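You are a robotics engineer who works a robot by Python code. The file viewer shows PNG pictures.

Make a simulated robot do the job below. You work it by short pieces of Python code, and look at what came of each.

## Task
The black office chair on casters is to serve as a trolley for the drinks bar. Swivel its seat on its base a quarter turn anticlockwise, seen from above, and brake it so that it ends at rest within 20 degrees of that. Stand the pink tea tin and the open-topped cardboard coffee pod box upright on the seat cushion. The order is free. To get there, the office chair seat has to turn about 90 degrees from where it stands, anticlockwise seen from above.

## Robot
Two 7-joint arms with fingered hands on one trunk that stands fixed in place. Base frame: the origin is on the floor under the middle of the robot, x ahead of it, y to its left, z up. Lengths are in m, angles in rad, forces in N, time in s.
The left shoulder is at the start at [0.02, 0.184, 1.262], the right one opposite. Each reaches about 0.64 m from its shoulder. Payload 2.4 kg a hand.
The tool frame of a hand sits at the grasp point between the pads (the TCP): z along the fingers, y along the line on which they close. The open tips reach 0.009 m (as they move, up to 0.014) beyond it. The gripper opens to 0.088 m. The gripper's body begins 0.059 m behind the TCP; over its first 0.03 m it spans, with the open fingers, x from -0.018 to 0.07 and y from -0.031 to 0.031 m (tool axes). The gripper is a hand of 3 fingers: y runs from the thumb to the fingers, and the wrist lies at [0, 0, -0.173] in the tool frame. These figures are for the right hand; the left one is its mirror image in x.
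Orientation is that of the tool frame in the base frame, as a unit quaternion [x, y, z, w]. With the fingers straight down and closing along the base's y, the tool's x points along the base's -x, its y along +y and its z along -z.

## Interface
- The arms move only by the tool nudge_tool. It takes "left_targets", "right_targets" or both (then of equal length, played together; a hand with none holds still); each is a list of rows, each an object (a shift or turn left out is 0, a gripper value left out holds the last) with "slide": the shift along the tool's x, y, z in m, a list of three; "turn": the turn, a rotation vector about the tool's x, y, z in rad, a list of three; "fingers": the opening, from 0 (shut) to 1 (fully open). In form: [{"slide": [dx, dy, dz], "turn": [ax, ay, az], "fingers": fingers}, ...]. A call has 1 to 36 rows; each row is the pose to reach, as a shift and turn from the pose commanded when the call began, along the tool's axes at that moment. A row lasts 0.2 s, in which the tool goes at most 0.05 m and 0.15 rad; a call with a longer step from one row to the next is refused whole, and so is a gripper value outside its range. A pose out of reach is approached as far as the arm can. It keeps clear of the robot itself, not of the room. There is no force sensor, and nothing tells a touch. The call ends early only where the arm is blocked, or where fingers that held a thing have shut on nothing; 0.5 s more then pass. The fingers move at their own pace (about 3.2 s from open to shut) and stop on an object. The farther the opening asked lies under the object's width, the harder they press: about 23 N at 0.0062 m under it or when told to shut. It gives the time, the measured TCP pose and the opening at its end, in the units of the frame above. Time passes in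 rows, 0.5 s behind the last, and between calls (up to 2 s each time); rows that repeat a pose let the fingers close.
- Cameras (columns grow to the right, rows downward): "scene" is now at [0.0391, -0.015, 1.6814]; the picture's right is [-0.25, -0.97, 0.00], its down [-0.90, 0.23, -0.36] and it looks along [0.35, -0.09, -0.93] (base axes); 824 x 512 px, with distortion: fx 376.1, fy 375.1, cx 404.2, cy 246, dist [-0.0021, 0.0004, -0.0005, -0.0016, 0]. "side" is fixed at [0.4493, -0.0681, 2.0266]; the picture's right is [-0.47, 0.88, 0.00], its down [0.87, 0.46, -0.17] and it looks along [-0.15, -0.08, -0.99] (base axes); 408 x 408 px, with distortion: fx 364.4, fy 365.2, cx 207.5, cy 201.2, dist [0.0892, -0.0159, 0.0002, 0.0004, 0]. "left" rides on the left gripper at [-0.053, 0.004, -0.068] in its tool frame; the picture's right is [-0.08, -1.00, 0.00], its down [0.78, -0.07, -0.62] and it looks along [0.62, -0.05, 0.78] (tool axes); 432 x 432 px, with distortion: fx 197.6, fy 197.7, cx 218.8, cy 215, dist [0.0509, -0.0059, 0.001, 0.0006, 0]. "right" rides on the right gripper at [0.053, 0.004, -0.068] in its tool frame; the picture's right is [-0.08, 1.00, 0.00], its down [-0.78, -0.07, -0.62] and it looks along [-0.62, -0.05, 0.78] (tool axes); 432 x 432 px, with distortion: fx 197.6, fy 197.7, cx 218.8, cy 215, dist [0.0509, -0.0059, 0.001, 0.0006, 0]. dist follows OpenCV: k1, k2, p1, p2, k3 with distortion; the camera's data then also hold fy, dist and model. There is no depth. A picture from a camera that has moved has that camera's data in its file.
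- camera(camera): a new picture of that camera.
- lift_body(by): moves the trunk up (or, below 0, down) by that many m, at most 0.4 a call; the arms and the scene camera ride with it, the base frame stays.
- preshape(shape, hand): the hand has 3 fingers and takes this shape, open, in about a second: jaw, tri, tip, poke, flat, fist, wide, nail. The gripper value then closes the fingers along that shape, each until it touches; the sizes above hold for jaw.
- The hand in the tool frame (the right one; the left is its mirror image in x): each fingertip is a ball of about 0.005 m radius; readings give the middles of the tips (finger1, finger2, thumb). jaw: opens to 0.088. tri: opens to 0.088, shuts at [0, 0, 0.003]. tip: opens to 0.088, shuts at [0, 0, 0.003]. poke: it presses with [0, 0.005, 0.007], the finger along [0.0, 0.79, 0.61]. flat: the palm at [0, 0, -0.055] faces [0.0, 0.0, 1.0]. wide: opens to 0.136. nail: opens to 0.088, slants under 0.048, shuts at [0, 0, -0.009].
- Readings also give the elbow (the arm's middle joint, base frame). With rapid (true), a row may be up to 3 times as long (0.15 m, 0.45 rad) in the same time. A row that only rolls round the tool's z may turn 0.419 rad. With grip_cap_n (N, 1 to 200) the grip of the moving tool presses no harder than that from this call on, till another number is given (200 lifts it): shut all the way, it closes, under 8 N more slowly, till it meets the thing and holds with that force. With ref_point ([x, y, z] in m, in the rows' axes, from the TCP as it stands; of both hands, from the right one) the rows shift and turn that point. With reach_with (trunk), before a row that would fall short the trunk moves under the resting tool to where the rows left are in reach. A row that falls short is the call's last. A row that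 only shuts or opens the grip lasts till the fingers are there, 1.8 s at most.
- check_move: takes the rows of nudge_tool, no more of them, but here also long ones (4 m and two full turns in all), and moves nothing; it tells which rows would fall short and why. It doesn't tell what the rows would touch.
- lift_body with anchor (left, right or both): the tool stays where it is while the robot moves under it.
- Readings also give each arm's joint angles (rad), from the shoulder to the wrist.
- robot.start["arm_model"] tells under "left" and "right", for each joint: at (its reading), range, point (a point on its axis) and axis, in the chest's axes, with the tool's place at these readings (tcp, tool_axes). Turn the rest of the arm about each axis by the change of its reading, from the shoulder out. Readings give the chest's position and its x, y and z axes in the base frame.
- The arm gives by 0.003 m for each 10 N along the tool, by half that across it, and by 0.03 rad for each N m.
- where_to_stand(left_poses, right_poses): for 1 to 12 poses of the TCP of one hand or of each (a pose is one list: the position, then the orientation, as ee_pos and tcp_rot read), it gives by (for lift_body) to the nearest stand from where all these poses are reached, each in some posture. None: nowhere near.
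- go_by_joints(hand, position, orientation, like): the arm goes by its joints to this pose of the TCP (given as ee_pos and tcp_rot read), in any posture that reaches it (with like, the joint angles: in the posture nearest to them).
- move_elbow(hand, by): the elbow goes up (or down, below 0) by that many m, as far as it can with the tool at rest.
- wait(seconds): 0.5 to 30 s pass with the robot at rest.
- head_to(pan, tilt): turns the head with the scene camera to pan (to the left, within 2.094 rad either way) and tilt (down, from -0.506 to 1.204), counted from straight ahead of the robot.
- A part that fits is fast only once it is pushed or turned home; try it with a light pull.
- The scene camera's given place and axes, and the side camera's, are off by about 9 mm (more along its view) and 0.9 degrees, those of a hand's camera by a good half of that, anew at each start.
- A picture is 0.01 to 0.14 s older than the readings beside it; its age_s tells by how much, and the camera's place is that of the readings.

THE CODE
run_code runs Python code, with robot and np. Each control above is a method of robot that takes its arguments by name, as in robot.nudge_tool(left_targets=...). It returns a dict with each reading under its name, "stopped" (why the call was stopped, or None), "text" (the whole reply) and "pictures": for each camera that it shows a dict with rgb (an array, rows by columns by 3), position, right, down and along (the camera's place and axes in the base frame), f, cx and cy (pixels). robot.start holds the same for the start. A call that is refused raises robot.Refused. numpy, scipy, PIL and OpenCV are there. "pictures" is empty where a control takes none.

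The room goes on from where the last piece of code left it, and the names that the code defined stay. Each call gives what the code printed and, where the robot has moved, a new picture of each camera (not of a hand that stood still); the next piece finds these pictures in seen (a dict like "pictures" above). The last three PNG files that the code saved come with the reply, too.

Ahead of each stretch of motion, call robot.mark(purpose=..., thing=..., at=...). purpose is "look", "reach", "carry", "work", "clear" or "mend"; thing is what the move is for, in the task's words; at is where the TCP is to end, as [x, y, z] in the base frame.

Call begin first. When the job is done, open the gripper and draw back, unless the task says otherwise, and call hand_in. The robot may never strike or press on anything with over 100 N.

Request:
begin()

```text
The code runs in /workdir/runs/start0.
time_s: 0.0
left_ee_pos: [0.3214, 0.0534, 1.3]
left_tcp_rot: [-0.001, 1.0, 0.001, 0.0]
left_opening: 0.0879
left_shape: jaw
left_fingertips: [[-0.0074, 0.0486, 0.0035], [0.0079, 0.0484, 0.0031], [0.0007, -0.0497, 0.0025]]
left_joint angles: [2.419, 0.265, 1.199, 1.361, 2.379, 1.665, -0.593]
left_elbow: [0.182, 0.2227, 1.4348]
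right_ee_pos: [0.3572, -0.2726, 1.2378]
right_tcp_rot: [0.001, 1.0, 0.001, 0.0]
right_opening: 0.0882
right_shape: jaw
right_fingertips: [[0.0078, 0.0488, 0.0039], [-0.0079, 0.049, 0.0037], [0.0, -0.0499, 0.0034]]
right_joint angles: [2.7, 0.36, 0.063, 1.447, -0.368, -1.267, -1.555]
right_elbow: [0.1403, -0.2687, 1.4526]
trunk travel left (down, up): [-0.475, 0.355]
chest position: [-0.0003, -0.0001, 1.2612]
chest axes: [[1.0, 0.0, -0.0003], [0.0, 1.0, 0.0001], [0.0003, -0.0001, 1.0]]
head pan, tilt: [-0.248, 1.201]
at 0 s; pictures: scene, right, left, side
```

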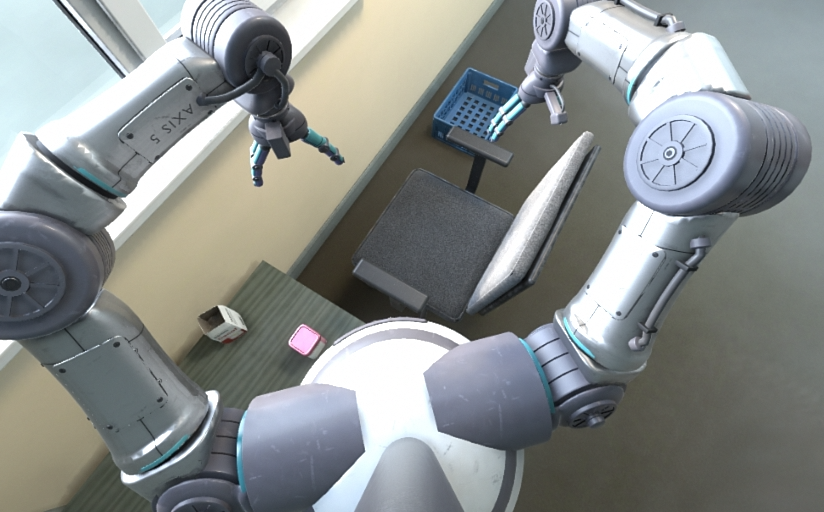

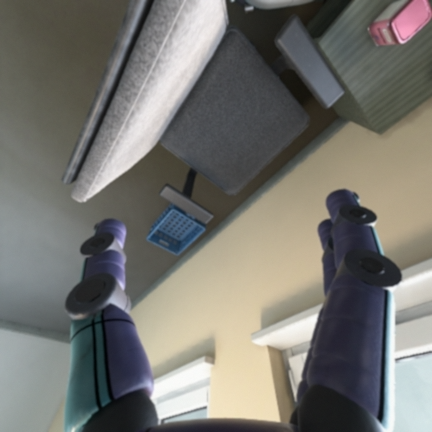

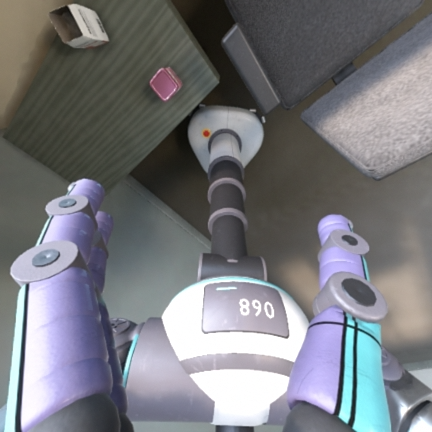

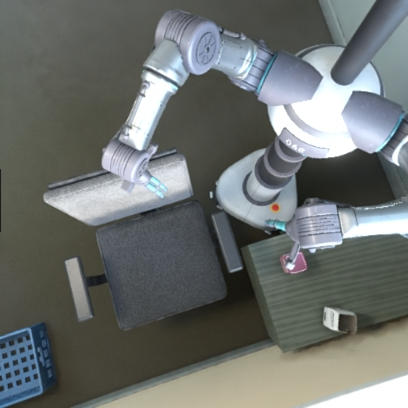

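```python
from PIL import Image
import cv2
S=robot.start
print(S.keys())
for k,p in S['pictures'].items():
    print(k,{a:b for a,b in p.items() if a!='rgb'})
print(S['arm_model'])
P0=S['pictures']
def up(p,name,box=None,s=3):
    im=Image.fromarray(p['rgb'])
    if box: im=im.crop(box)
    im=im.resize((int(im.width*s),int(im.height*s)),Image.BICUBIC); im.save(name)
up(P0['scene'],'a.png',(160,40,640,400),3)
up(P0['side'],'b.png',None,3)
up(P0['left'],'c.png',None,3)
```

```text
dict_keys(['stopped', 'text', 'time_s', 'left_ee_pos', 'left_tcp_rot', 'left_opening', 'left_shape', 'left_fingertips', 'left_joint angles', 'left_elbow', 'right_ee_pos', 'right_tcp_rot', 'right_opening', 'right_shape', 'right_fingertips', 'right_joint angles', 'right_elbow', 'trunk travel left (down, up)', 'chest position', 'chest axes', 'head pan, tilt', 'pictures', 'arm_model'])
scene {'position': array([ 0.0391, -0.015 ,  1.6814]), 'right': array([-0.2455, -0.9694,  0.    ]), 'down': array([-0.9036,  0.2288, -0.3621]), 'along': array([ 0.351 , -0.0889, -0.9321]), 'f': 376.1, 'cx': 404.2, 'cy': 246.0, 'fy': 375.1, 'dist': array([-0.0021,  0.0004, -0.0005, -0.0016,  0.    ]), 'model': 'radial', 'age_s': 0.024}
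right {'position': array([ 0.3077, -0.2681,  1.3052]), 'right': array([8.580e-02, 9.963e-01, 2.000e-04]), 'down': array([ 0.7811, -0.0673,  0.6207]), 'along': array([ 0.6184, -0.0531, -0.784 ]), 'f': 197.6, 'cx': 218.8, 'cy': 215.0, 'fy': 197.7, 'dist': array([ 0.0509, -0.0059,  0.001 ,  0.0006,  0.    ]), 'model': 'radial', 'age_s': 0.039}
left {'position': array([0.3751, 0.0568, 1.3695]), 'right': array([ 8.450e-02, -9.964e-01,  4.000e-04]), 'down': array([-0.7817, -0.0661,  0.6203]), 'along': array([-0.618 , -0.0527, -0.7844]), 'f': 197.6, 'cx': 218.8, 'cy': 215.0, 'fy': 197.7, 'dist': array([ 0.0509, -0.0059,  0.001 ,  0.0006,  0.    ]), 'model': 'radial', 'age_s': 0.033}
side {'position': array([ 0.4493, -0.0681,  2.0266]), 'right': array([-0.4701,  0.8826,  0.    ]), 'down': array([ 0.8703,  0.4636, -0.1661]), 'along': array([-0.1466, -0.0781, -0.9861]), 'f': 364.4, 'cx': 207.5, 'cy': 201.2, 'fy': 365.2, 'dist': array([ 0.0892, -0.0159,  0.0002,  0.0004,  0.    ]), 'model': 'radial', 'age_s': 0.025}
{'left': {'at': [2.41833, 0.26564, 1.19887, 1.36205, 2.37836, 1.66452, -0.59394], 'range': [[-1.15192, 2.96706], [-0.40143, 2.56563], [-2.56563, 2.56563], [0.03491, 2.51327], [-2.86234, 2.86234], [-2.00713, 2.00713], [-3.00197, 3.00197]], 'point': [[0.0197, 0.1233, 0.0002], [0.0197, 0.1844, 0.0002], [0.0655, 0.2032, 0.0521], [0.1838, 0.2236, 0.1718], [0.2372, 0.177, 0.1973], [0.3208, 0.0531, 0.2114], [0.3208, 0.0531, 0.1564]], 'axis': [[0.0, -1.0, 0.0001], [-0.7498, 0.0, 0.6617], [-0.6385, -0.2626, -0.7235], [0.6354, 0.3506, -0.688], [-0.5572, 0.825, -0.0941], [0.8287, 0.5597, 0.0004], [-0.0005, 0.0002, 1.0]], 'slides': [False, False, False, False, False, False, False], 'tcp': [0.3209, 0.0531, 0.0383], 'tool_axes': [[-1.0, -0.0002, -0.0005], [-0.0002, 1.0, -0.0002], [0.0005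, -0.0002, -1.0]]}, 'right': {'at': [2.7002, 0.35936, 0.06283, 1.44688, -0.36914, -1.26746, -1.55526], 'range': [[-1.15192, 2.96706], [-0.40143, 2.56563], [-2.56563, 2.56563], [0.03491, 2.51327], [-2.86234, 2.86234], [-2.00713, 2.00713], [-3.00197, 3.00197]], 'point': [[0.0197, -0.1231, 0.0002], [0.0197, -0.1842, 0.0002], [0.0484, -0.2095, 0.061], [0.1392, -0.2668, 0.1921], [0.2141, -0.2751, 0.1943], [0.3573, -0.2729, 0.1495], [0.3574, -0.2729, 0.0945]], 'axis': [[0.0, -1.0, 0.0001], [0.9042, 0.0, -0.427], [0.3997, -0.3516, 0.8465], [0.0931, 0.9343, 0.3442], [0.9543, 0.0149, -0.2985], [0.0156, -0.9999, 0.0002], [0.0003, -0.0002, -1.0]], 'slides': [False, False, False, False, False, False, False], 'tcp': [0.3574, -0.2729, -0.0236], 'tool_axes': [[-1.0, -0.0001, -0.0003], [-0.0001, 1.0, -0.0002], [0.0003, -0.0002, -1.0]]}}
at 0 s; pictures: a.png, b.png, c.png
```

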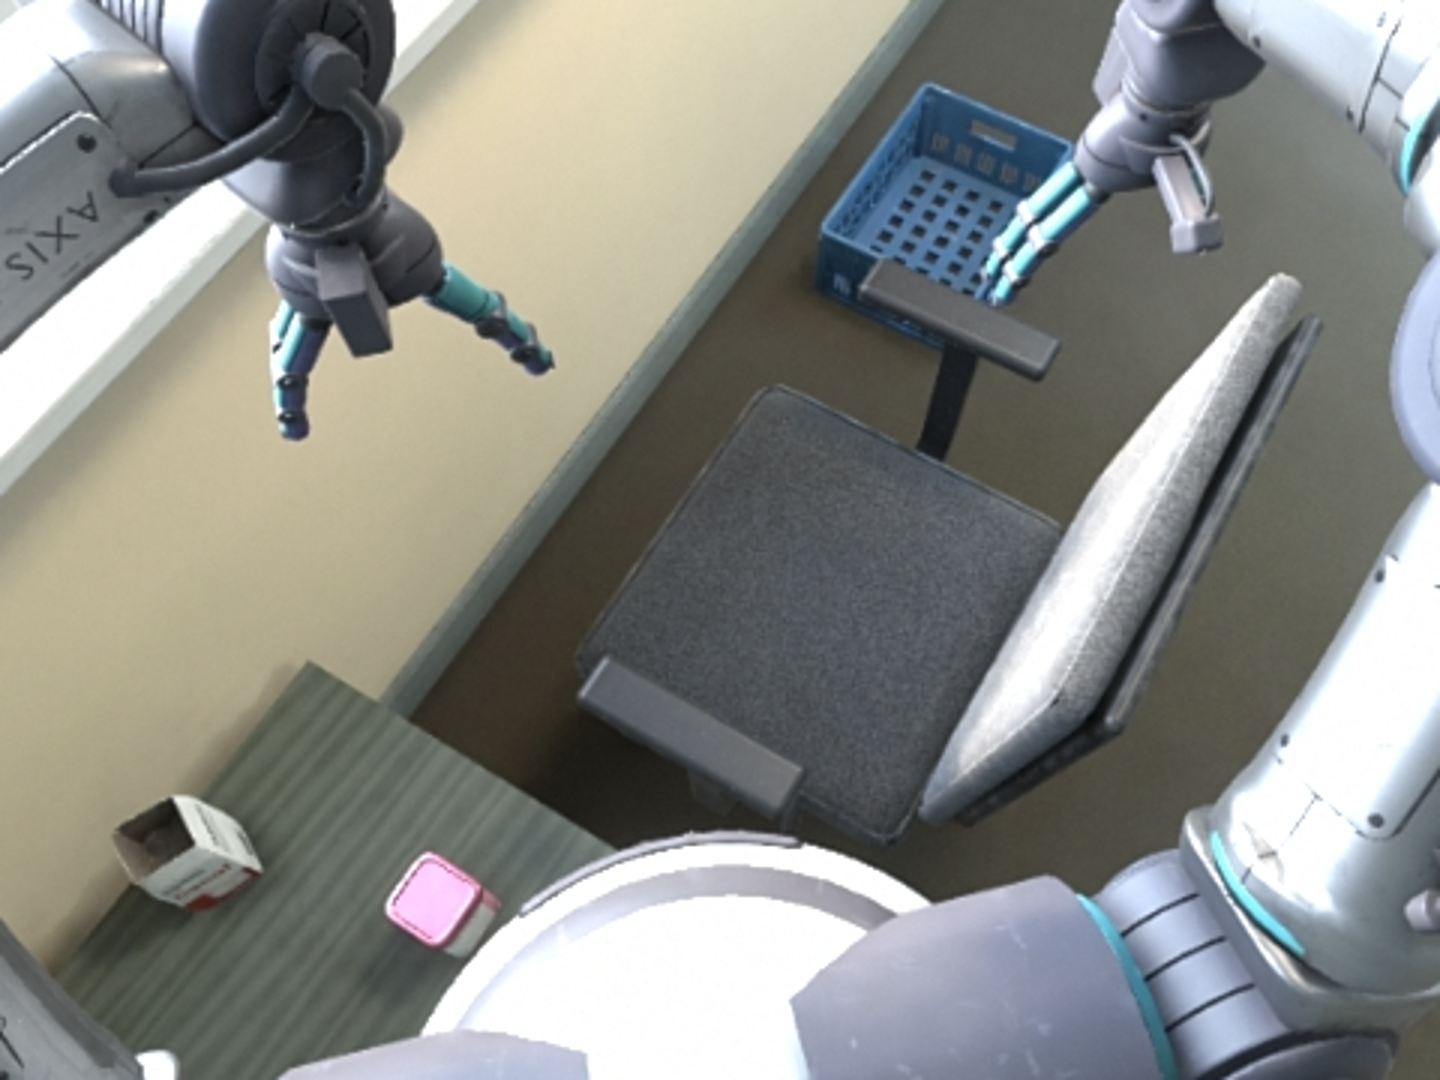

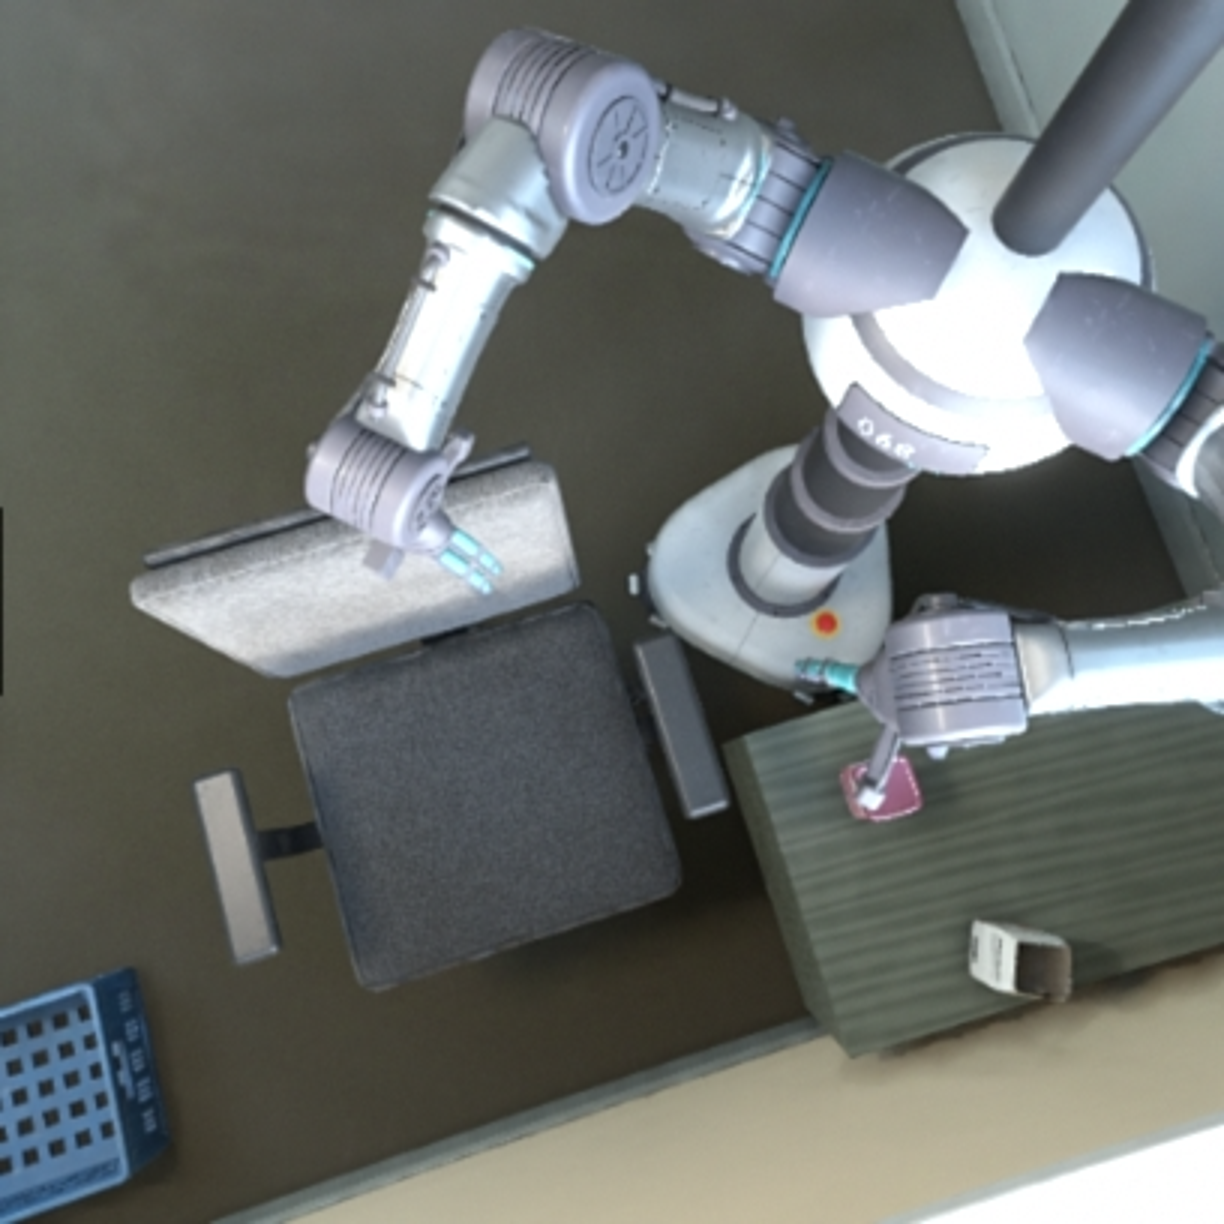

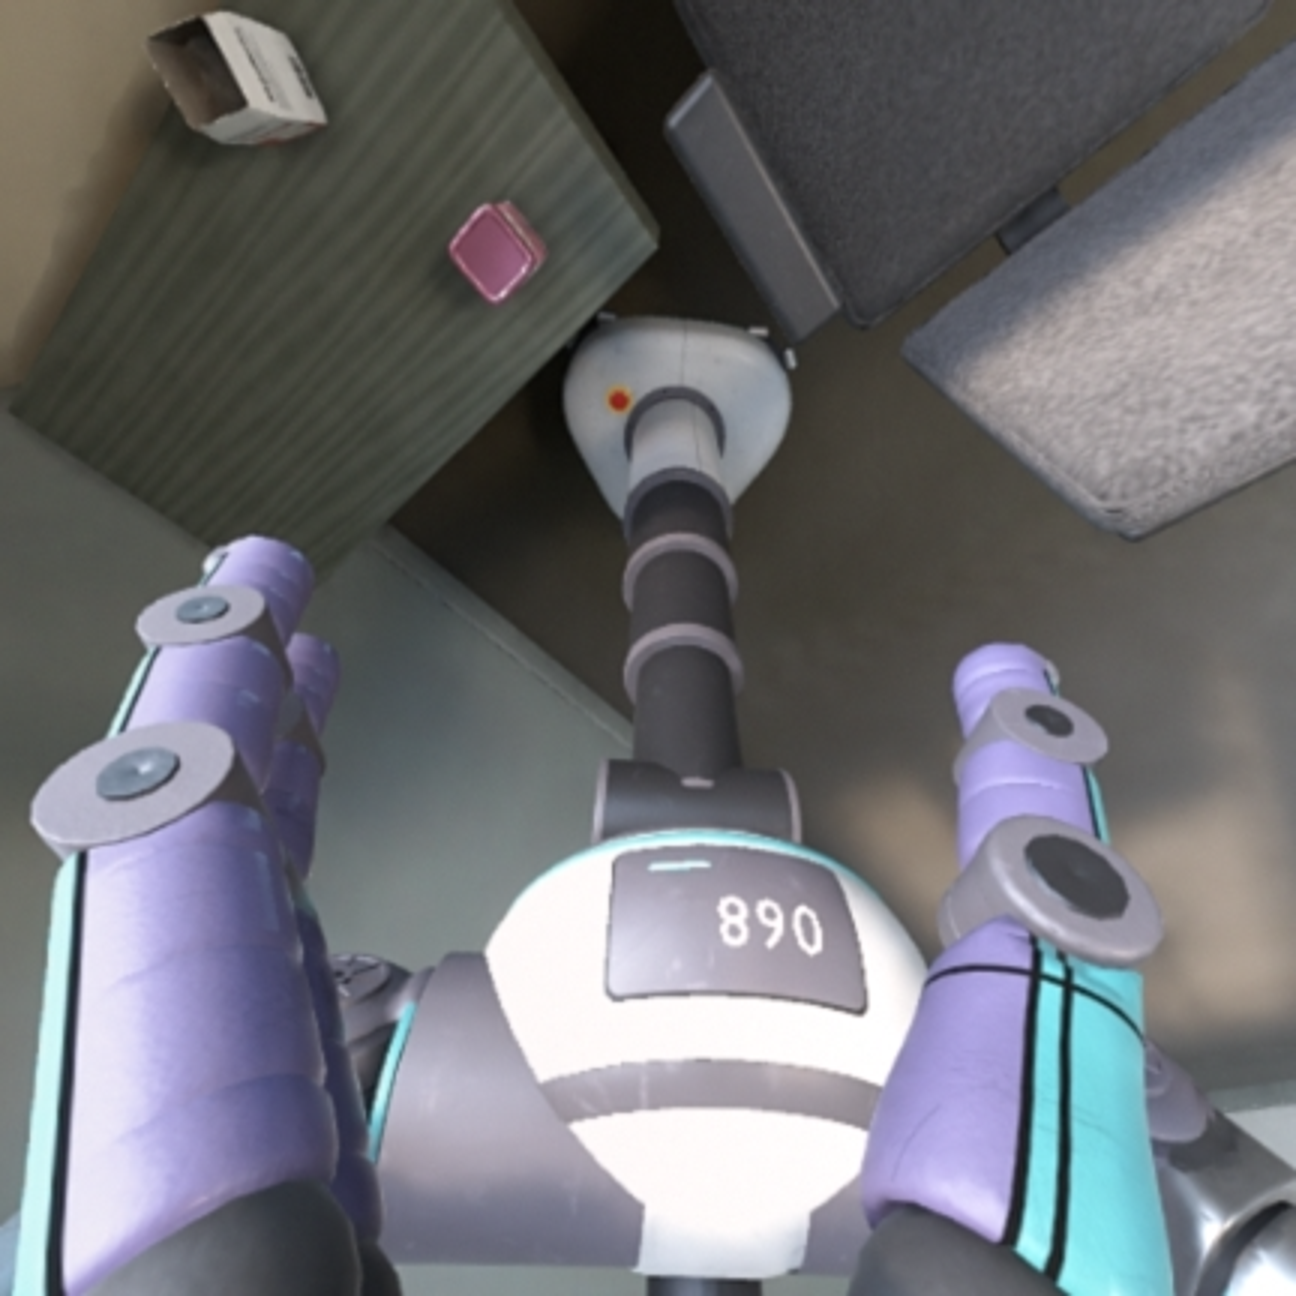

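```python
from scipy.spatial.transform import Rotation as R
from scipy.optimize import least_squares
def K(p): return np.array([[p['f'],0,p['cx']],[0,p['fy'],p['cy']],[0,0,1.]])
def Rm(p): return np.array([p['right'],p['down'],p['along']])
def ray(p,u,v):
    n=cv2.undistortPoints(np.array([[[u,v]]],float),K(p),np.array(p['dist']))[0,0]
    d=Rm(p).T@np.array([n[0],n[1],1]); return np.array(p['position']),d/np.linalg.norm(d)
def proj(p,X):
    X=np.atleast_2d(np.array(X,float)); c=(X-p['position'])@Rm(p).T
    return cv2.projectPoints(c,np.zeros(3),np.zeros(3),K(p),np.array(p['dist']))[0][:,0]
def atz(p,u,v,z):
    o,d=ray(p,u,v); return o+d*(z-o[2])/d[2]
def tri(obs):
    A=np.zeros((3,3));b=np.zeros(3)
    for p,u,v in obs:
        o,d=ray(p,u,v);M=np.eye(3)-np.outer(d,d);A+=M;b+=M@o
    X=np.linalg.solve(A,b)
    return X.round(4),[ (proj(p,X)[0]-[u,v]).round(1) for p,u,v in obs]
up(P0['right'],'a.png',None,3)
up(P0['scene'],'b.png',(180,280,340,380),8)
up(P0['side'],'c.png',(260,230,380,350),9)
```

```text
at 0 s; pictures: a.png, b.png, c.png
```

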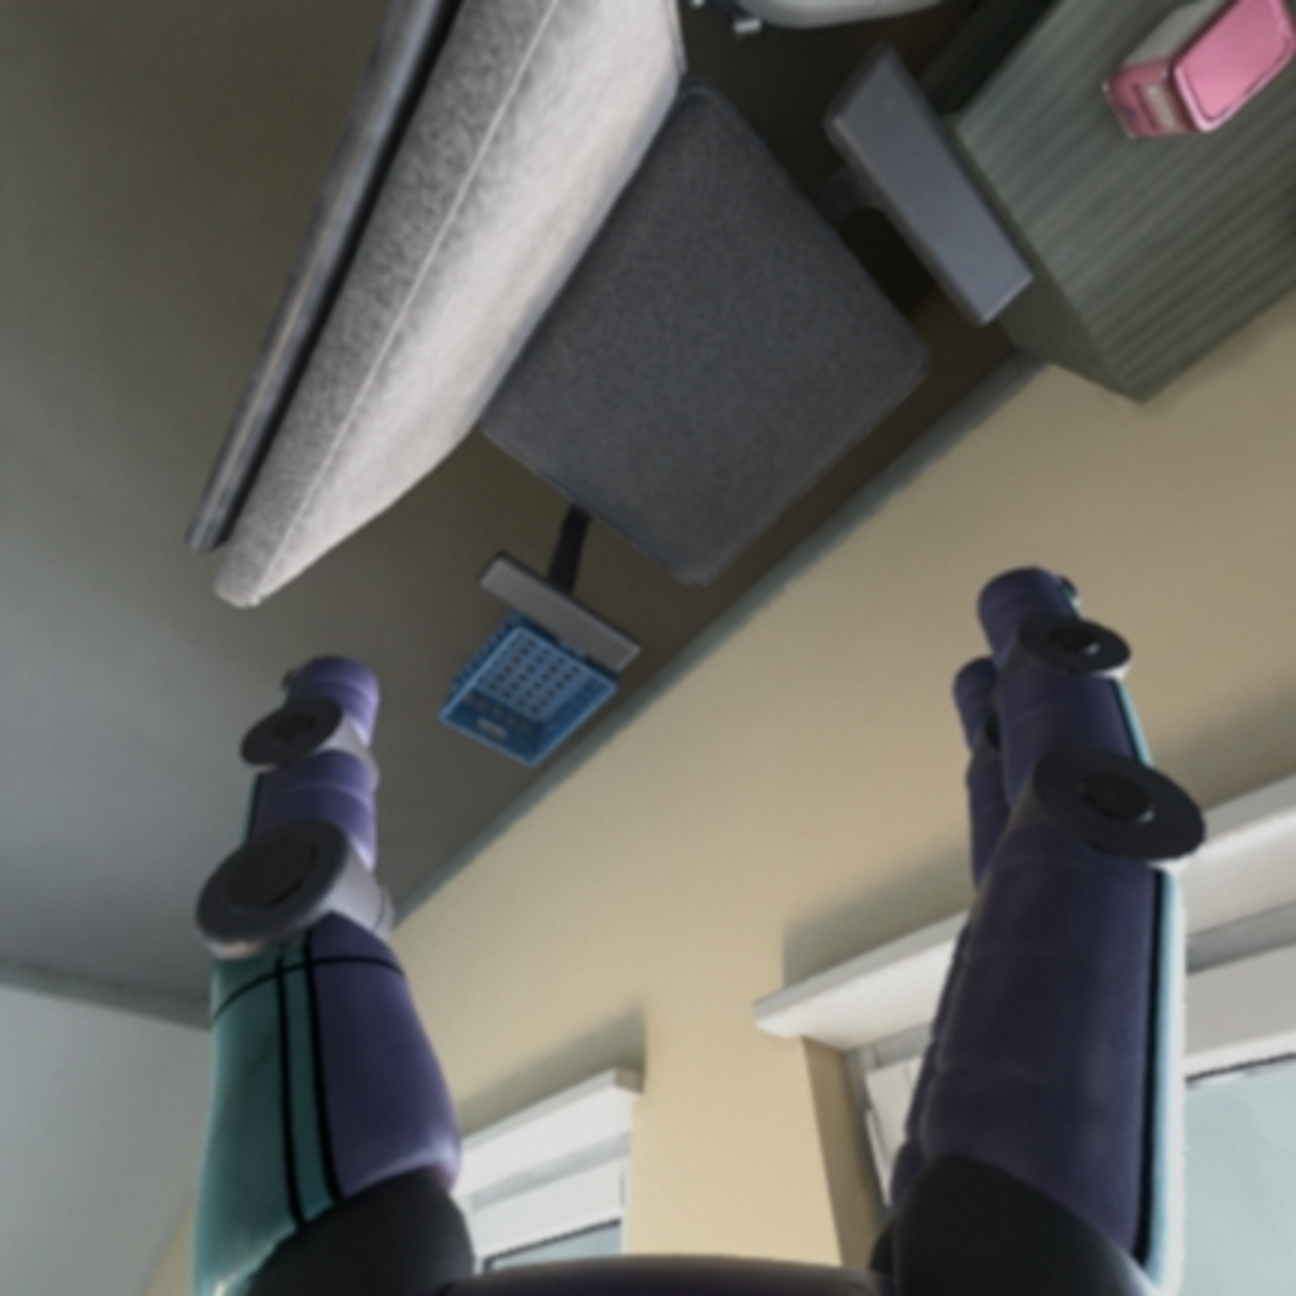

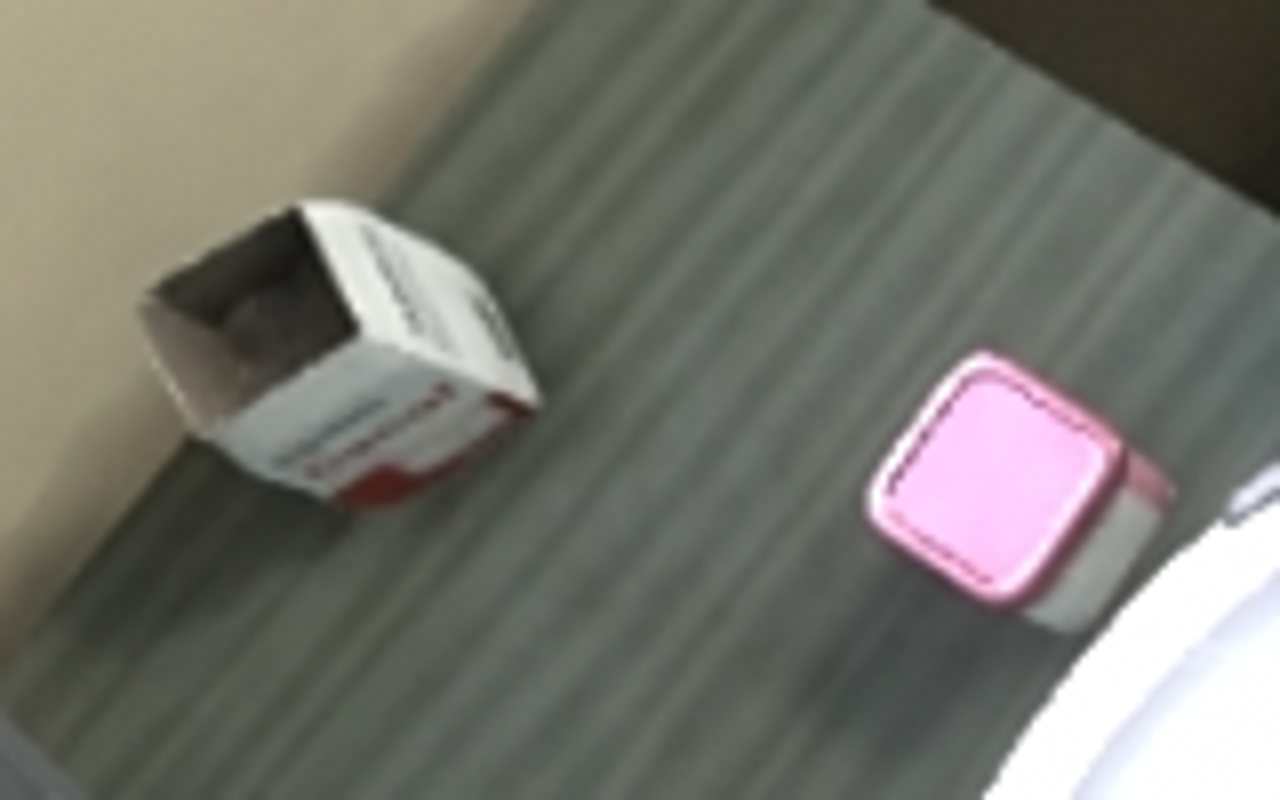

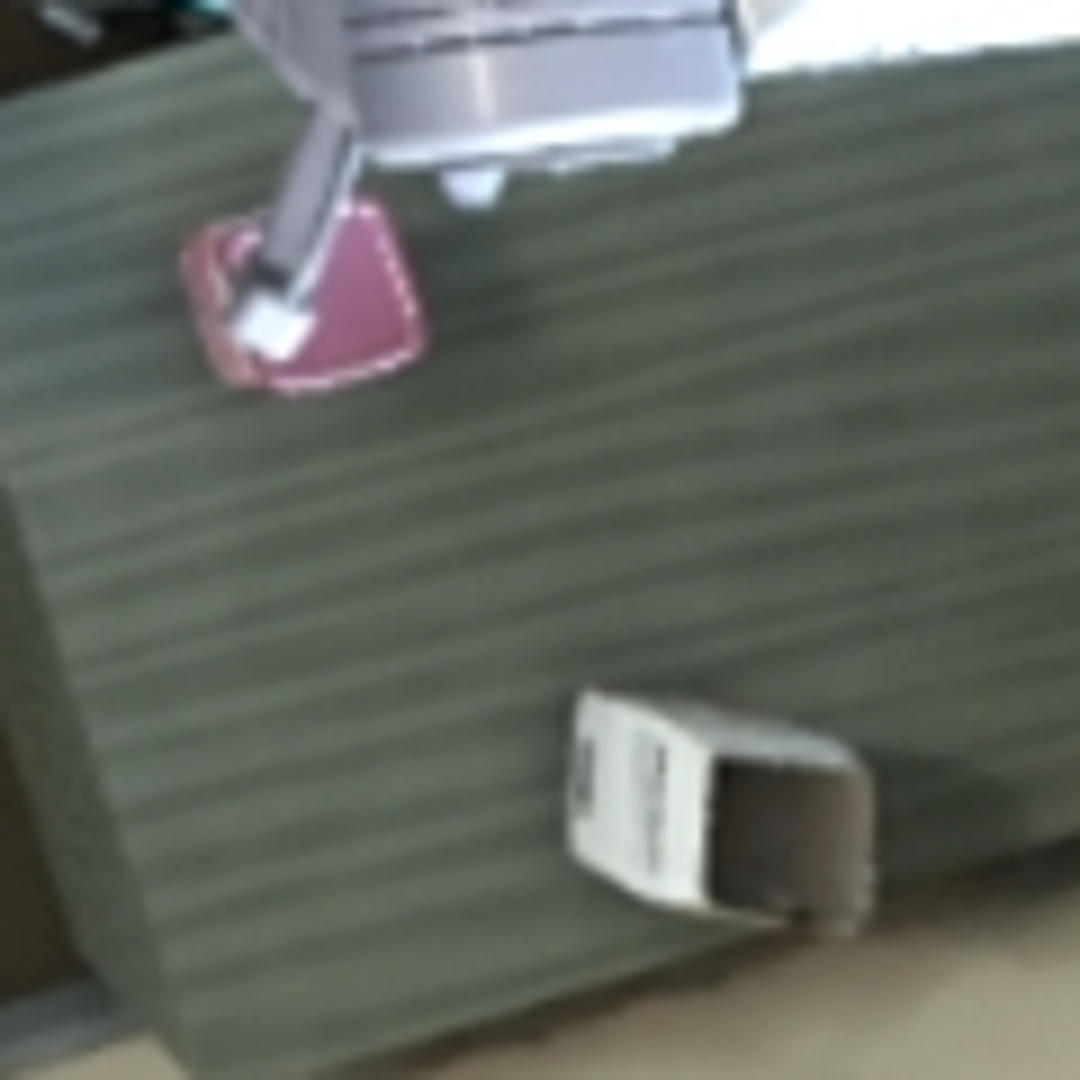

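```python
def sc(x,y): return ('scene',160+(x+.5)/3-.5,40+(y+.5)/3-.5)
def sd(x,y): return ('side',(x+.5)/3-.5,(y+.5)/3-.5)
def lf(x,y): return ('left',(x+.5)/3-.5,(y+.5)/3-.5)
def rt(x,y): return ('right',(x+.5)/3-.5,(y+.5)/3-.5)
def sc8(x,y): return ('scene',180+(x+.5)/8-.5,280+(y+.5)/8-.5)
def sd9(x,y): return ('side',260+(x+.5)/9-.5,230+(y+.5)/9-.5)
OB={
'nFI':[sc(608,657),sd(690,818),lf(710,70),rt(982,322)],
'nFO':[sc(581,697),sd(728,807),lf(666,124),rt(1032,278)],
'nRI':[sc(803,772),sd(638,645),lf(840,305),rt(828,120)],
'nRO':[sc(779,815),sd(674,635),lf(797,340),rt(884,45)],
'fFO':[sc(884,259),sd(237,964),rt(617,674)],
'fFI':[sc(862,290),sd(278,953),rt(640,650)],
'fRO':[sc(1059,343),sd(194,780),rt(480,584)],
'fRI':[sc(1037,376),sd(236,769),rt(500,556)],
'cabFar':[sc(308,659),sd(852,1057),rt(1142,402)],
'cabNear':[sd(745,737),lf(658,243),rt(950,120)],
'sFR':[sc(772,388),sd(368,988),rt(695,585)],
'sFL':[sc(578,655),sd(680,888),rt(928,358)],
'sRL':[sc(895,840),sd(593,603),rt(705,85),lf(865,328)],
'boxA':[sc8(360,335),sd9(712,755),lf(248,105)],
'boxB':[sc8(300,205),sd9(703,900),lf(203,14)],
'boxC':[sc8(140,300),sd9(860,930),lf(147,41)],
'boxD':[sc8(200,435),sd9(868,765),lf(196,130)],
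'tinTop':[sc8(995,477),sd9(325,295),lf(492,254)],
'crate':[sc(927,86),rt(533,763)],
'crate2':[sc(821,228),rt(615,688),sd(133,1172)],
'bkShellFar':[sc(1314,319),sd(147,560),rt(198,545)],
'bkShellNear':[sc(1115,728),sd(527,451)],
'bkCushFar':[sc(1286,278),sd(133,590),rt(238,598)],
}
for k,o in OB.items():
    print(k,*tri([(P0[c],u,v) for c,u,v in o]))
def adj(p,d):
    q=dict(p); r=R.from_rotvec(d[3:]); q['position']=np.array(p['position'])+d[:3]
    for a in('right','down','along'): q[a]=r.apply(p[a])
    return q
cams=['scene','side','left','right']; keys=list(OB)
def res(x):
    C={c:adj(P0[c],x[6*i:6*i+6]) for i,c in enumerate(cams)}
    X=x[24:].reshape(-1,3); r=[]
    for i,c in enumerate(cams):
        s=1 if i<2 else .6
        r+=list(x[6*i:6*i+3]/(.006*s))+list(x[6*i+3:6*i+6]/(.01*s))
    for k,Xk in zip(keys,X):
        for c,u,v in OB[k]: r+=list((proj(C[c],Xk)[0]-[u,v])/0.8)
    return np.array(r)
x0=np.r_[np.zeros(24),np.concatenate([tri([(P0[c],u,v) for c,u,v in OB[k]])[0] for k in keys])]
s=least_squares(res,x0,loss='soft_l1')
print(s.x[:24].reshape(4,6).round(4)); D={c:s.x[6*i:6*i+6] for i,c in enumerate(cams)}
C0={c:adj(P0[c],D[c]) for c in cams}
PT={}
for k,o in OB.items():
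    t=tri([(C0[c],u,v) for c,u,v in o]); PT[k]=t[0]; print(k,*t)
```

```text
nFI [0.4372 0.0198 0.6568] [array([-3.4, -6. ]), array([ 0.5, -0.9]), array([-1. ,  0.4]), array([-2.7, -5.5])]
nFO [0.4034 0.0537 0.659 ] [array([-3.8, -6.2]), array([ 0.3, -1.1]), array([-0.8, -0.7]), array([-2.3, -6.9])]
nRI [ 0.2798 -0.1369  0.649 ] [array([-2.2, -5.4]), array([ 0.2, -0.5]), array([-2.2, -0.5]), array([-3.1, -7.9])]
nRO [ 0.245  -0.1015  0.6515] [array([-3.1, -5.1]), array([ 0.6, -0.9]), array([-1.5, -0.5]), array([-3.9, -7.1])]
fFO [ 0.8305 -0.3769  0.6647] [array([-3.4, -8.2]), array([ 1. , -2.1]), array([-1.7, -5. ])]
fFI [ 0.8019 -0.3431  0.653 ] [array([-3.7, -7.4]), array([ 1. , -1.9]), array([-2. , -4.6])]
fRO [ 0.6846 -0.5404  0.6398] [array([-2.6, -6.3]), array([0.8, 0. ]), array([-2.6, -5.2])]
fRI [ 0.6518 -0.5058  0.632 ] [array([-2.3, -5.7]), array([0.4, 0.1]), array([-2.2, -5.1])]
cabFar [0.6137 0.3759 0.4142] [array([-3.4, -5.3]), array([ 0.1, -1. ]), array([-1.2, -4.3])]
cabNear [0.3009 0.0502 0.4294] [array([-0.4, -0.1]), array([-0.2, -0.6]), array([ 0.5, -1.1])]
sFR [ 0.8455 -0.2568  0.4245] [array([-3.5, -6.6]), array([ 0.3, -1.6]), array([-1.5, -4.3])]
sFL [0.5261 0.0638 0.4351] [array([-3.8, -3.7]), array([ 0.2, -1.3]), array([-2.1, -2.8])]
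sRL [ 0.2313 -0.231   0.4574] [array([-4.2, -6.5]), array([ 0.7, -0.5]), array([-5.7, -9.4]), array([-1.8, -0.6])]
boxA [0.3766 0.4808 0.5064] [array([-1.9, -0.4]), array([0.2, 0.3]), array([2.6, 1.5])]
boxB [0.4352 0.5006 0.5059] [array([-2.1, -0.6]), array([-0.3,  0.6]), array([3.1, 3.1])]
boxC [0.4125 0.5645 0.5034] [array([-2. , -0.4]), array([-0.2,  0.3]), array([2.6, 1.9])]
boxD [0.3497 0.5365 0.518 ] [array([-1.5, -0.5]), array([0.1, 0.6]), array([2.5, 1.9])]
tinTop [0.2704 0.2592 0.4496] [array([-0.5,  0.1]), array([-0.1, -0.1]), array([ 0.3, -0.1])]
crate [ 1.1079 -0.551   0.5906] [array([ 2.5, -3. ]), array([ 1.9, -1.8])]
crate2 [ 1.2911 -0.4674  0.1754] [array([-3., -7.]), array([-0.9, -3.5]), array([ 0.7, -2.6])]
bkShellFar [ 0.4736 -0.6038  0.9262] [array([-2. , -4.6]), array([-0.7,  0.2]), array([-2.7, -6.7])]
bkShellNear [ 0.1842 -0.3276  0.9079] [array([-1.6, -0.1]), array([-0.6, -0.8])]
bkCushFar [ 0.506  -0.5864  0.9448] [array([-1.4, -5.2]), array([0.4, 1.1]), array([-4. , -6.6])]
[[-0.0016  0.0026  0.0011  0.0011 -0.0271  0.0051]
 [ 0.0012  0.0012 -0.0047  0.0005 -0.0004 -0.0045]
 [ 0.0034  0.0002  0.0004  0.0043 -0.0022  0.0028]
 [-0.0031 -0.0017  0.0006 -0.0023  0.0056 -0.0002]]
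nFI [0.4424 0.0208 0.6694] [array([-0.4, -0. ]), array([ 0.1, -0.1]), array([ 0.3, -0.2]), array([-0.3,  0. ])]
nFO [0.409  0.0543 0.6713] [array([-0.7, -0.3]), array([-0.1, -0.4]), array([ 0.3, -1.2]), array([ 0., -1.])]
nRI [ 0.2871 -0.1339  0.6684] [array([ 0.6, -0.1]), array([-0.4,  0.1]), array([-0.5, -0. ]), array([ 0.6, -0.6])]
nRO [ 0.2531 -0.0993  0.6708] [array([-0.3,  0.1]), array([ 0. , -0.3]), array([ 0.1, -0. ]), array([-0.2,  0.8])]
fFO [ 0.832  -0.3726  0.6808] [array([-0.3, -1.1]), array([-0.3, -0.3]), array([ 0.1, -0.8])]
fFI [ 0.8032 -0.339   0.6702] [array([-0.5, -0.5]), array([-0.1, -0.3]), array([-0.2, -0.4])]
fRO [ 0.6795 -0.5269  0.6734] [array([ 0.4, -0.5]), array([0.5, 0.4]), array([-0.3, -0.4])]
fRI [ 0.6466 -0.4923  0.6685] [array([ 0.7, -0.1]), array([0.2, 0.3]), array([ 0.2, -0.1])]
cabFar [0.6197 0.373  0.4292] [array([0.3, 0.6]), array([-0.1,  0.1]), array([0.2, 0.4])]
cabNear [0.2993 0.0552 0.4007] [array([-0.1, -0.4]), array([-0.5,  0.8]), array([-0.5,  1.7])]
sFR [ 0.8453 -0.2533  0.4497] [array([-0.2, -0.1]), array([-0.5, -0.1]), array([ 0.3, -0.3])]
sFL [0.5298 0.0613 0.4621] [array([-0.2,  1.7]), array([-0.4, -0.9]), array([0.1, 2.2])]
sRL [ 0.2411 -0.225   0.4879] [array([-1.5, -1.2]), array([0.2, 0.2]), array([-1.7, -2.5]), array([ 0. , -0.1])]
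boxA [0.3831 0.4555 0.578 ] [array([-0. , -0.1]), array([0.3, 0. ]), array([ 0.4, -0. ])]
boxB [0.4383 0.4745 0.5774] [array([-0. , -0.1]), array([0. , 0.2]), array([0.3, 0.5])]
boxC [0.4172 0.5363 0.5716] [array([0.2, 0.1]), array([-0.1, -0.1]), array([-0.6, -0.5])]
boxD [0.3579 0.51   0.5843] [array([ 0.4, -0.1]), array([0.1, 0.3]), array([-0.1,  0.4])]
tinTop [0.2842 0.2448 0.5349] [array([ 0.2, -0.1]), array([0.2, 0.2]), array([0.1, 0.1])]
crate [ 1.5701 -0.7368  0.1848] [array([-0.2,  0.4]), array([-0.2,  0.2])]
crate2 [ 1.2855 -0.4604  0.2079] [array([0.2, 0.4]), array([0.4, 0.1]), array([-0.5, -0.1])]
bkShellFar [ 0.4706 -0.5837  0.9557] [array([0.3, 0.3]), array([0.1, 0. ]), array([0.2, 0.4])]
bkShellNear [ 0.1966 -0.3117  0.9482] [array([-0.2,  0. ]), array([-0.1, -0.1])]
bkCushFar [ 0.5031 -0.5698  0.9698] [array([0.9, 0.3]), array([0.7, 1. ]), array([-1. ,  0.3])]
at 0 s; pictures: none, as the robot has not moved
```

```python
AM=S['arm_model']
def fk(h,q,chest):
    m=AM[h]; Rr=np.eye(3); t=np.zeros(3); pts=[]
    for i in range(7):
        p=np.array(m['point'][i]); a=np.array(m['axis'][i]); a=a/np.linalg.norm(a)
        pts.append(Rr@p+t)
        Ri=R.from_rotvec(a*(q[i]-m['at'][i])).as_matrix()
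        t=t+Rr@(p-Ri@p); Rr=Rr@Ri
    return Rr@np.array(m['tcp'])+t+chest, Rr@np.array(m['tool_axes']).T, np.array(pts)+chest
# finger shape from left cam
Rl=R.from_quat(S['left_tcp_rot']); pl=np.array(S['left_ee_pos'])
def intool(x,y,xt):
    o,d=ray(P0['left'],*lf(x,y)[1:]); o=Rl.inv().apply(o-pl); d=Rl.inv().apply(d); return (o+d*(xt-o[0])/d[0]).round(4)
print('thumb tip',intool(1000,690,0),'dip',intool(1048,718,-.007),'pip',intool(1075,875,-.008))
print('thumb inner',[intool(x,y,0) for x,y in[(952,690),(955,780),(957,860),(910,1000),(865,1200)]])
print('finger inner',[intool(x,y,-.0075) for x,y in[(313,580),(285,690),(280,800),(310,1000),(335,1150)]])
print(proj(P0['left'],pl+Rl.apply(S['left_fingertips']))*3)
for h in('left','right'):
    T=np.array(S[h+'_ee_pos'])+R.from_quat(S[h+'_tcp_rot']).apply(S[h+'_fingertips'])
    print(h,'scene',((proj(C0['scene'],T)-[160,40]+.5)*3).round(),'side',((proj(C0['side'],T)+.5)*3).round())
for z in(0.535,):
    c=[atz(C0['scene'],*sc8(x,y)[1:],z) for x,y in[(975,340),(1135,445),(1010,615),(855,505)]]
    print(np.round(c,4),[np.linalg.norm(c[i]-c[i-1]).round(4) for i in range(4)],[np.degrees(np.arctan2(*(c[i]-c[i-1])[1::-1])).round(1) for i in range(4)])
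print(tri([(C0[c],u,v) for c,u,v in [sc8(543,405),sd9(580,692),lf(328,123)]]))
up(P0['scene'],'a.png',(230,90,360,200),8)
im=(255*(P0['right']['rgb']/255.)**0.5).astype(np.uint8); up({'rgb':im},'b.png',(140,0,380,220),5)
up(P0['left'],'c.png',(30,0,200,120),7)
```

```text
thumb tip [ 0.     -0.0499 -0.0064] dip [-0.007  -0.0465 -0.0191] pip [-0.008  -0.0371 -0.04  ]
thumb inner [array([ 0.    , -0.0428, -0.0071]), array([ 0.    , -0.0366, -0.0234]), array([ 0.    , -0.0324, -0.034 ]), array([-0.    , -0.0226, -0.0476]), array([ 0.   , -0.015, -0.06 ])]
finger inner [array([-0.0075,  0.0452, -0.0014]), array([-0.0075,  0.0389, -0.0223]), array([-0.0075,  0.0328, -0.036 ]), array([-0.0075,  0.0232, -0.0518]), array([-0.0075,  0.0182, -0.0595])]
[[302.64530461 558.94098527]
 [331.66773714 646.99585145]
 [968.8939612  653.14243359]]
left scene [[292. 407.]
 [296. 438.]
 [536. 372.]] side [[940. 746.]
 [949. 724.]
 [809. 664.]]
right scene [[1008.  306.]
 [ 997.  280.]
 [1191.  254.]] side [[499. 564.]
 [489. 583.]
 [376. 512.]]
[[0.3373 0.2456 0.535 ]
 [0.2832 0.1925 0.535 ]
 [0.2329 0.247  0.535 ]
 [0.2865 0.2977 0.535 ]] [np.float64(0.0727), np.float64(0.0758), np.float64(0.0742), np.float64(0.0738)] [np.float64(-45.7), np.float64(-135.6), np.float64(132.7), np.float64(43.3)]
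(array([0.3794, 0.4433, 0.4359]), [array([ 0.3, -0. ]), array([ 0.3, -0.1]), array([-0.1, -0.4])])
at 0 s; pictures: a.png, b.png, c.png
```

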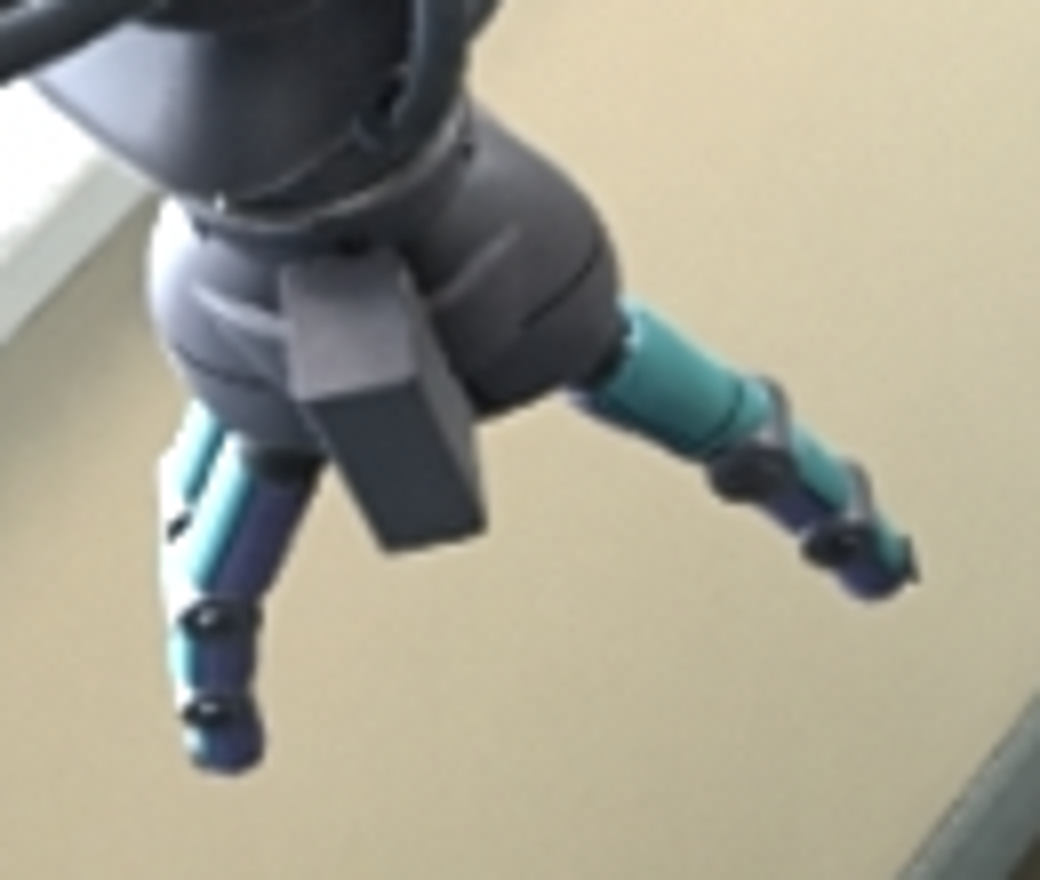

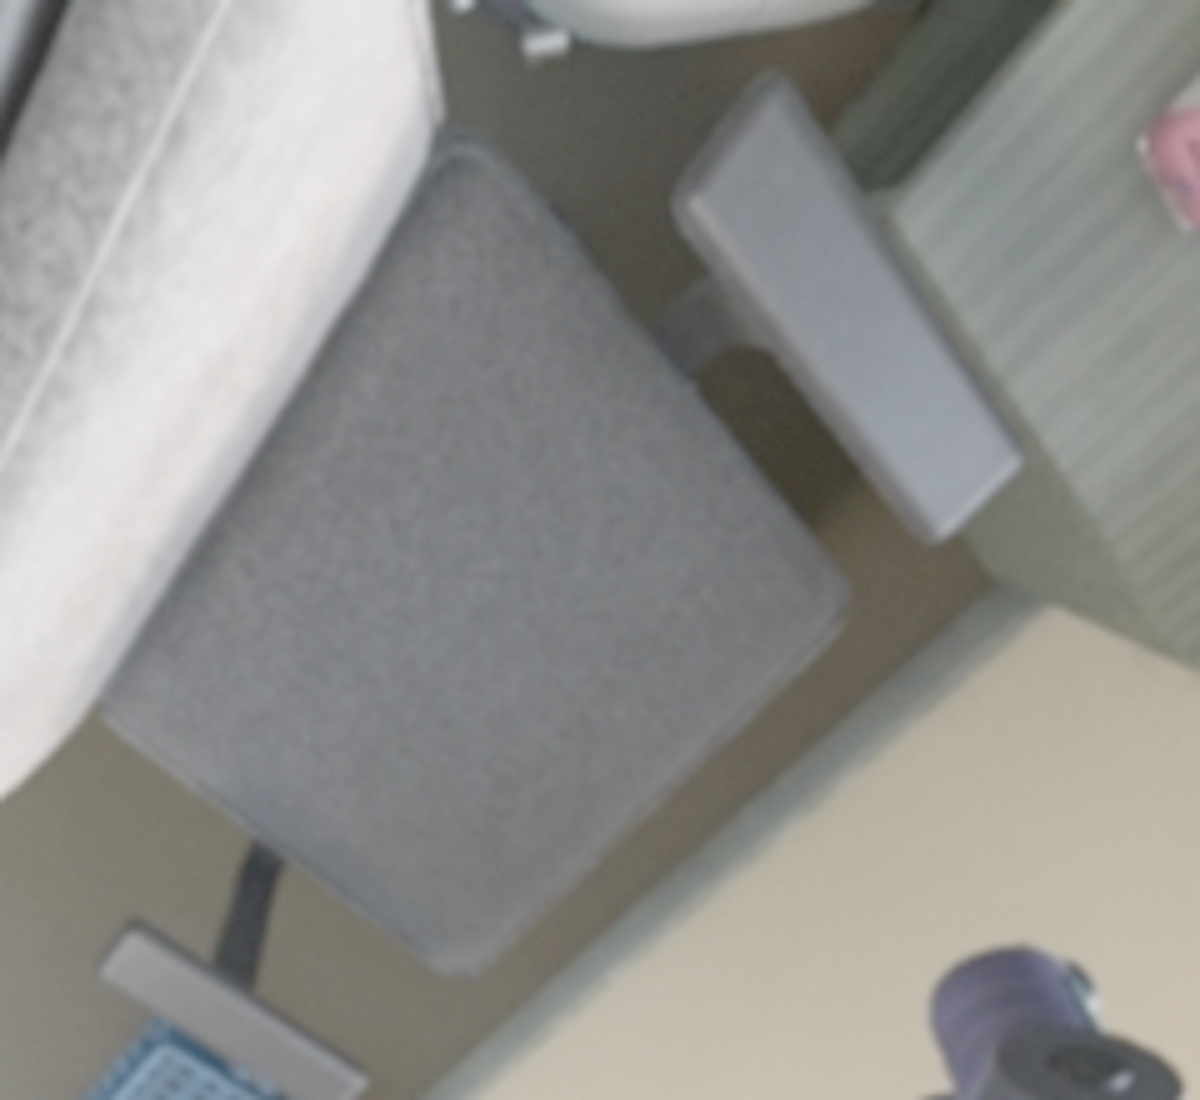

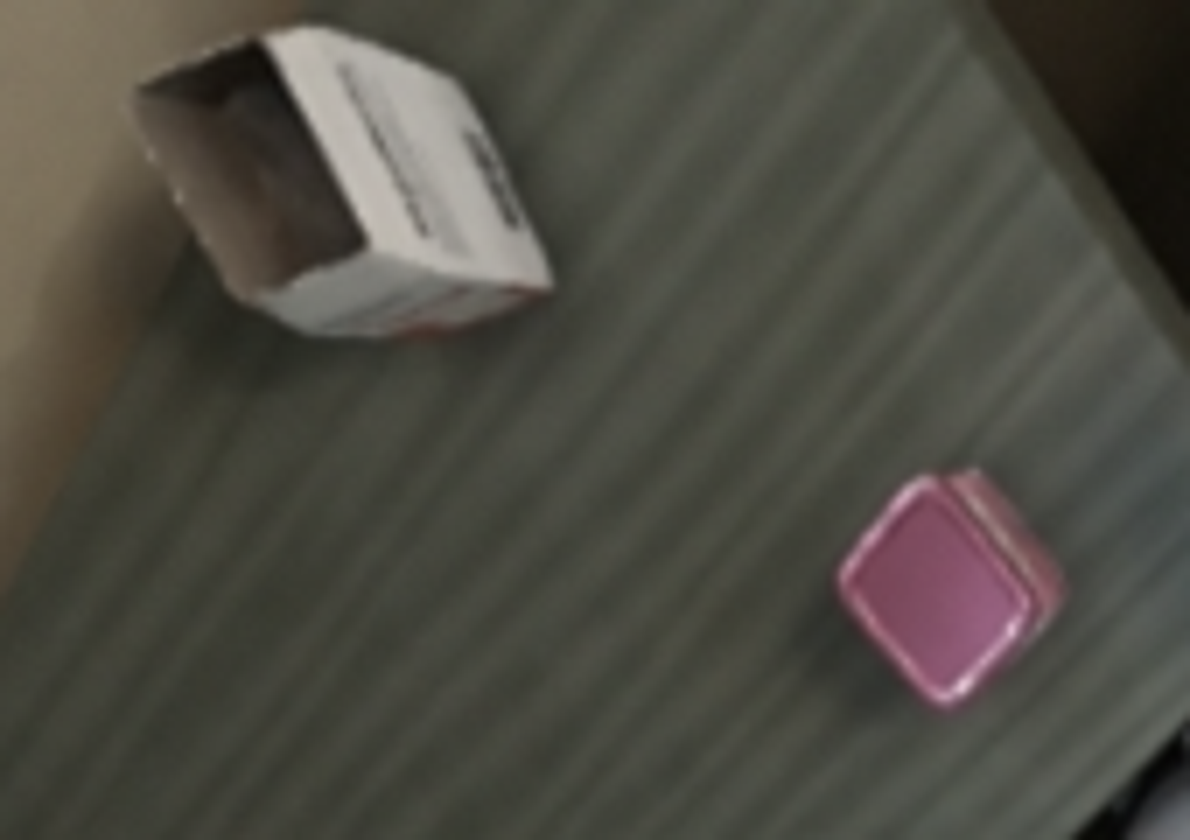

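```python
from scipy.spatial.transform import Slerp
ST=dict(S)
def upd(r):
    for k,v in r.items():
        if k not in('pictures',): ST[k]=v
    return r
def pose(h): return np.array(ST[h+'_ee_pos']),R.from_quat(ST[h+'_tcp_rot'])
def ori(az,tilt=0):
    return R.from_euler('z',az,degrees=True)*R.from_euler('y',-tilt,degrees=True)*R.from_quat([0,1,0,0])
def torows(h,ps,rs,fs=None,base=None):
    p0,r0=base or pose(h); rows=[]
    for i,(p,r) in enumerate(zip(ps,rs)):
        row={'slide':[float(x) for x in r0.inv().apply(np.array(p)-p0)],'turn':[float(x) for x in (r0.inv()*r).as_rotvec()]}
        if fs is not None: row['fingers']=float(fs if np.isscalar(fs) else fs[i])
        rows.append(row)
    return rows
def ease(n,ramp=0.25):
    t=(np.arange(n)+.5)/n; v=np.minimum(1,np.minimum(t,1-t)/ramp); v=np.sin(v*np.pi/2); return np.cumsum(v)/np.cumsum(v)[-1]
def line(h,p1,r1,n,via=None):
    p0,r0=pose(h); s=ease(n); p1=np.array(p1)
    if via is None: ps=[p0+(p1-p0)*a for a in s]
    else: ps=[(1-a)**2*p0+2*a*(1-a)*np.array(via)+a*a*p1 for a in s]
    sl=Slerp([0,1],R.concatenate([r0,r1])); return ps,[sl(min(a,1)) for a in s]
def show(r):
    print(r['text'])
CC=np.array([0.545,-0.237]); HD=45.0
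def chair(f,l,hd=HD,c=CC):
    a=np.radians(hd); return c+f*np.array([np.cos(a),np.sin(a)])+l*np.array([-np.sin(a),np.cos(a)])
g=chair(0.03,0.279); print(g)
poses=[list(np.r_[chair(0.03,.279,HD+a),.655])+list(ori(-135+a).as_quat()) for a in(0,30,60,90)]
poses+=[list(np.r_[chair(0.03,.279,HD+a),.74])+list(ori(-135+a).as_quat()) for a in(0,90)]
print(robot.where_to_stand(right_poses=poses)['text'])
DZ=0.29
rp=line('right',np.r_[g,.735+DZ],ori(-135),20,via=[.37,-.1,1.15])
lp=line('left',[.284-.035,.245+.035,.61+DZ],ori(-45,45),20,via=[.30,.28,1.2])
rr=torows('right',*rp,fs=0.85); lr=torows('left',*lp)
print(robot.check_move(left_targets=lr,right_targets=rr))
```

```text
[ 0.36893041 -0.018504  ]
by: -0.4
{'stopped': None, 'text': 'every row is in reach\nleft fingertips at the last pose, as now bent (base frame): [[0.29, 0.308, 0.903], [0.282, 0.316, 0.892], [0.215, 0.242, 0.898]]\nright fingertips at the last pose, as now bent (base frame): [[0.409, -0.048, 1.021], [0.398, -0.06, 1.021], [0.333, 0.016, 1.022]]', 'every row is in reach': '', 'left fingertips at the last pose, as now bent (base frame)': [[0.29, 0.308, 0.903], [0.282, 0.316, 0.892], [0.215, 0.242, 0.898]], 'right fingertips at the last pose, as now bent (base frame)': [[0.409, -0.048, 1.021], [0.398, -0.06, 1.021], [0.333, 0.016, 1.022]], 'pictures': {}}
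at 0 s; pictures: scene, side
```

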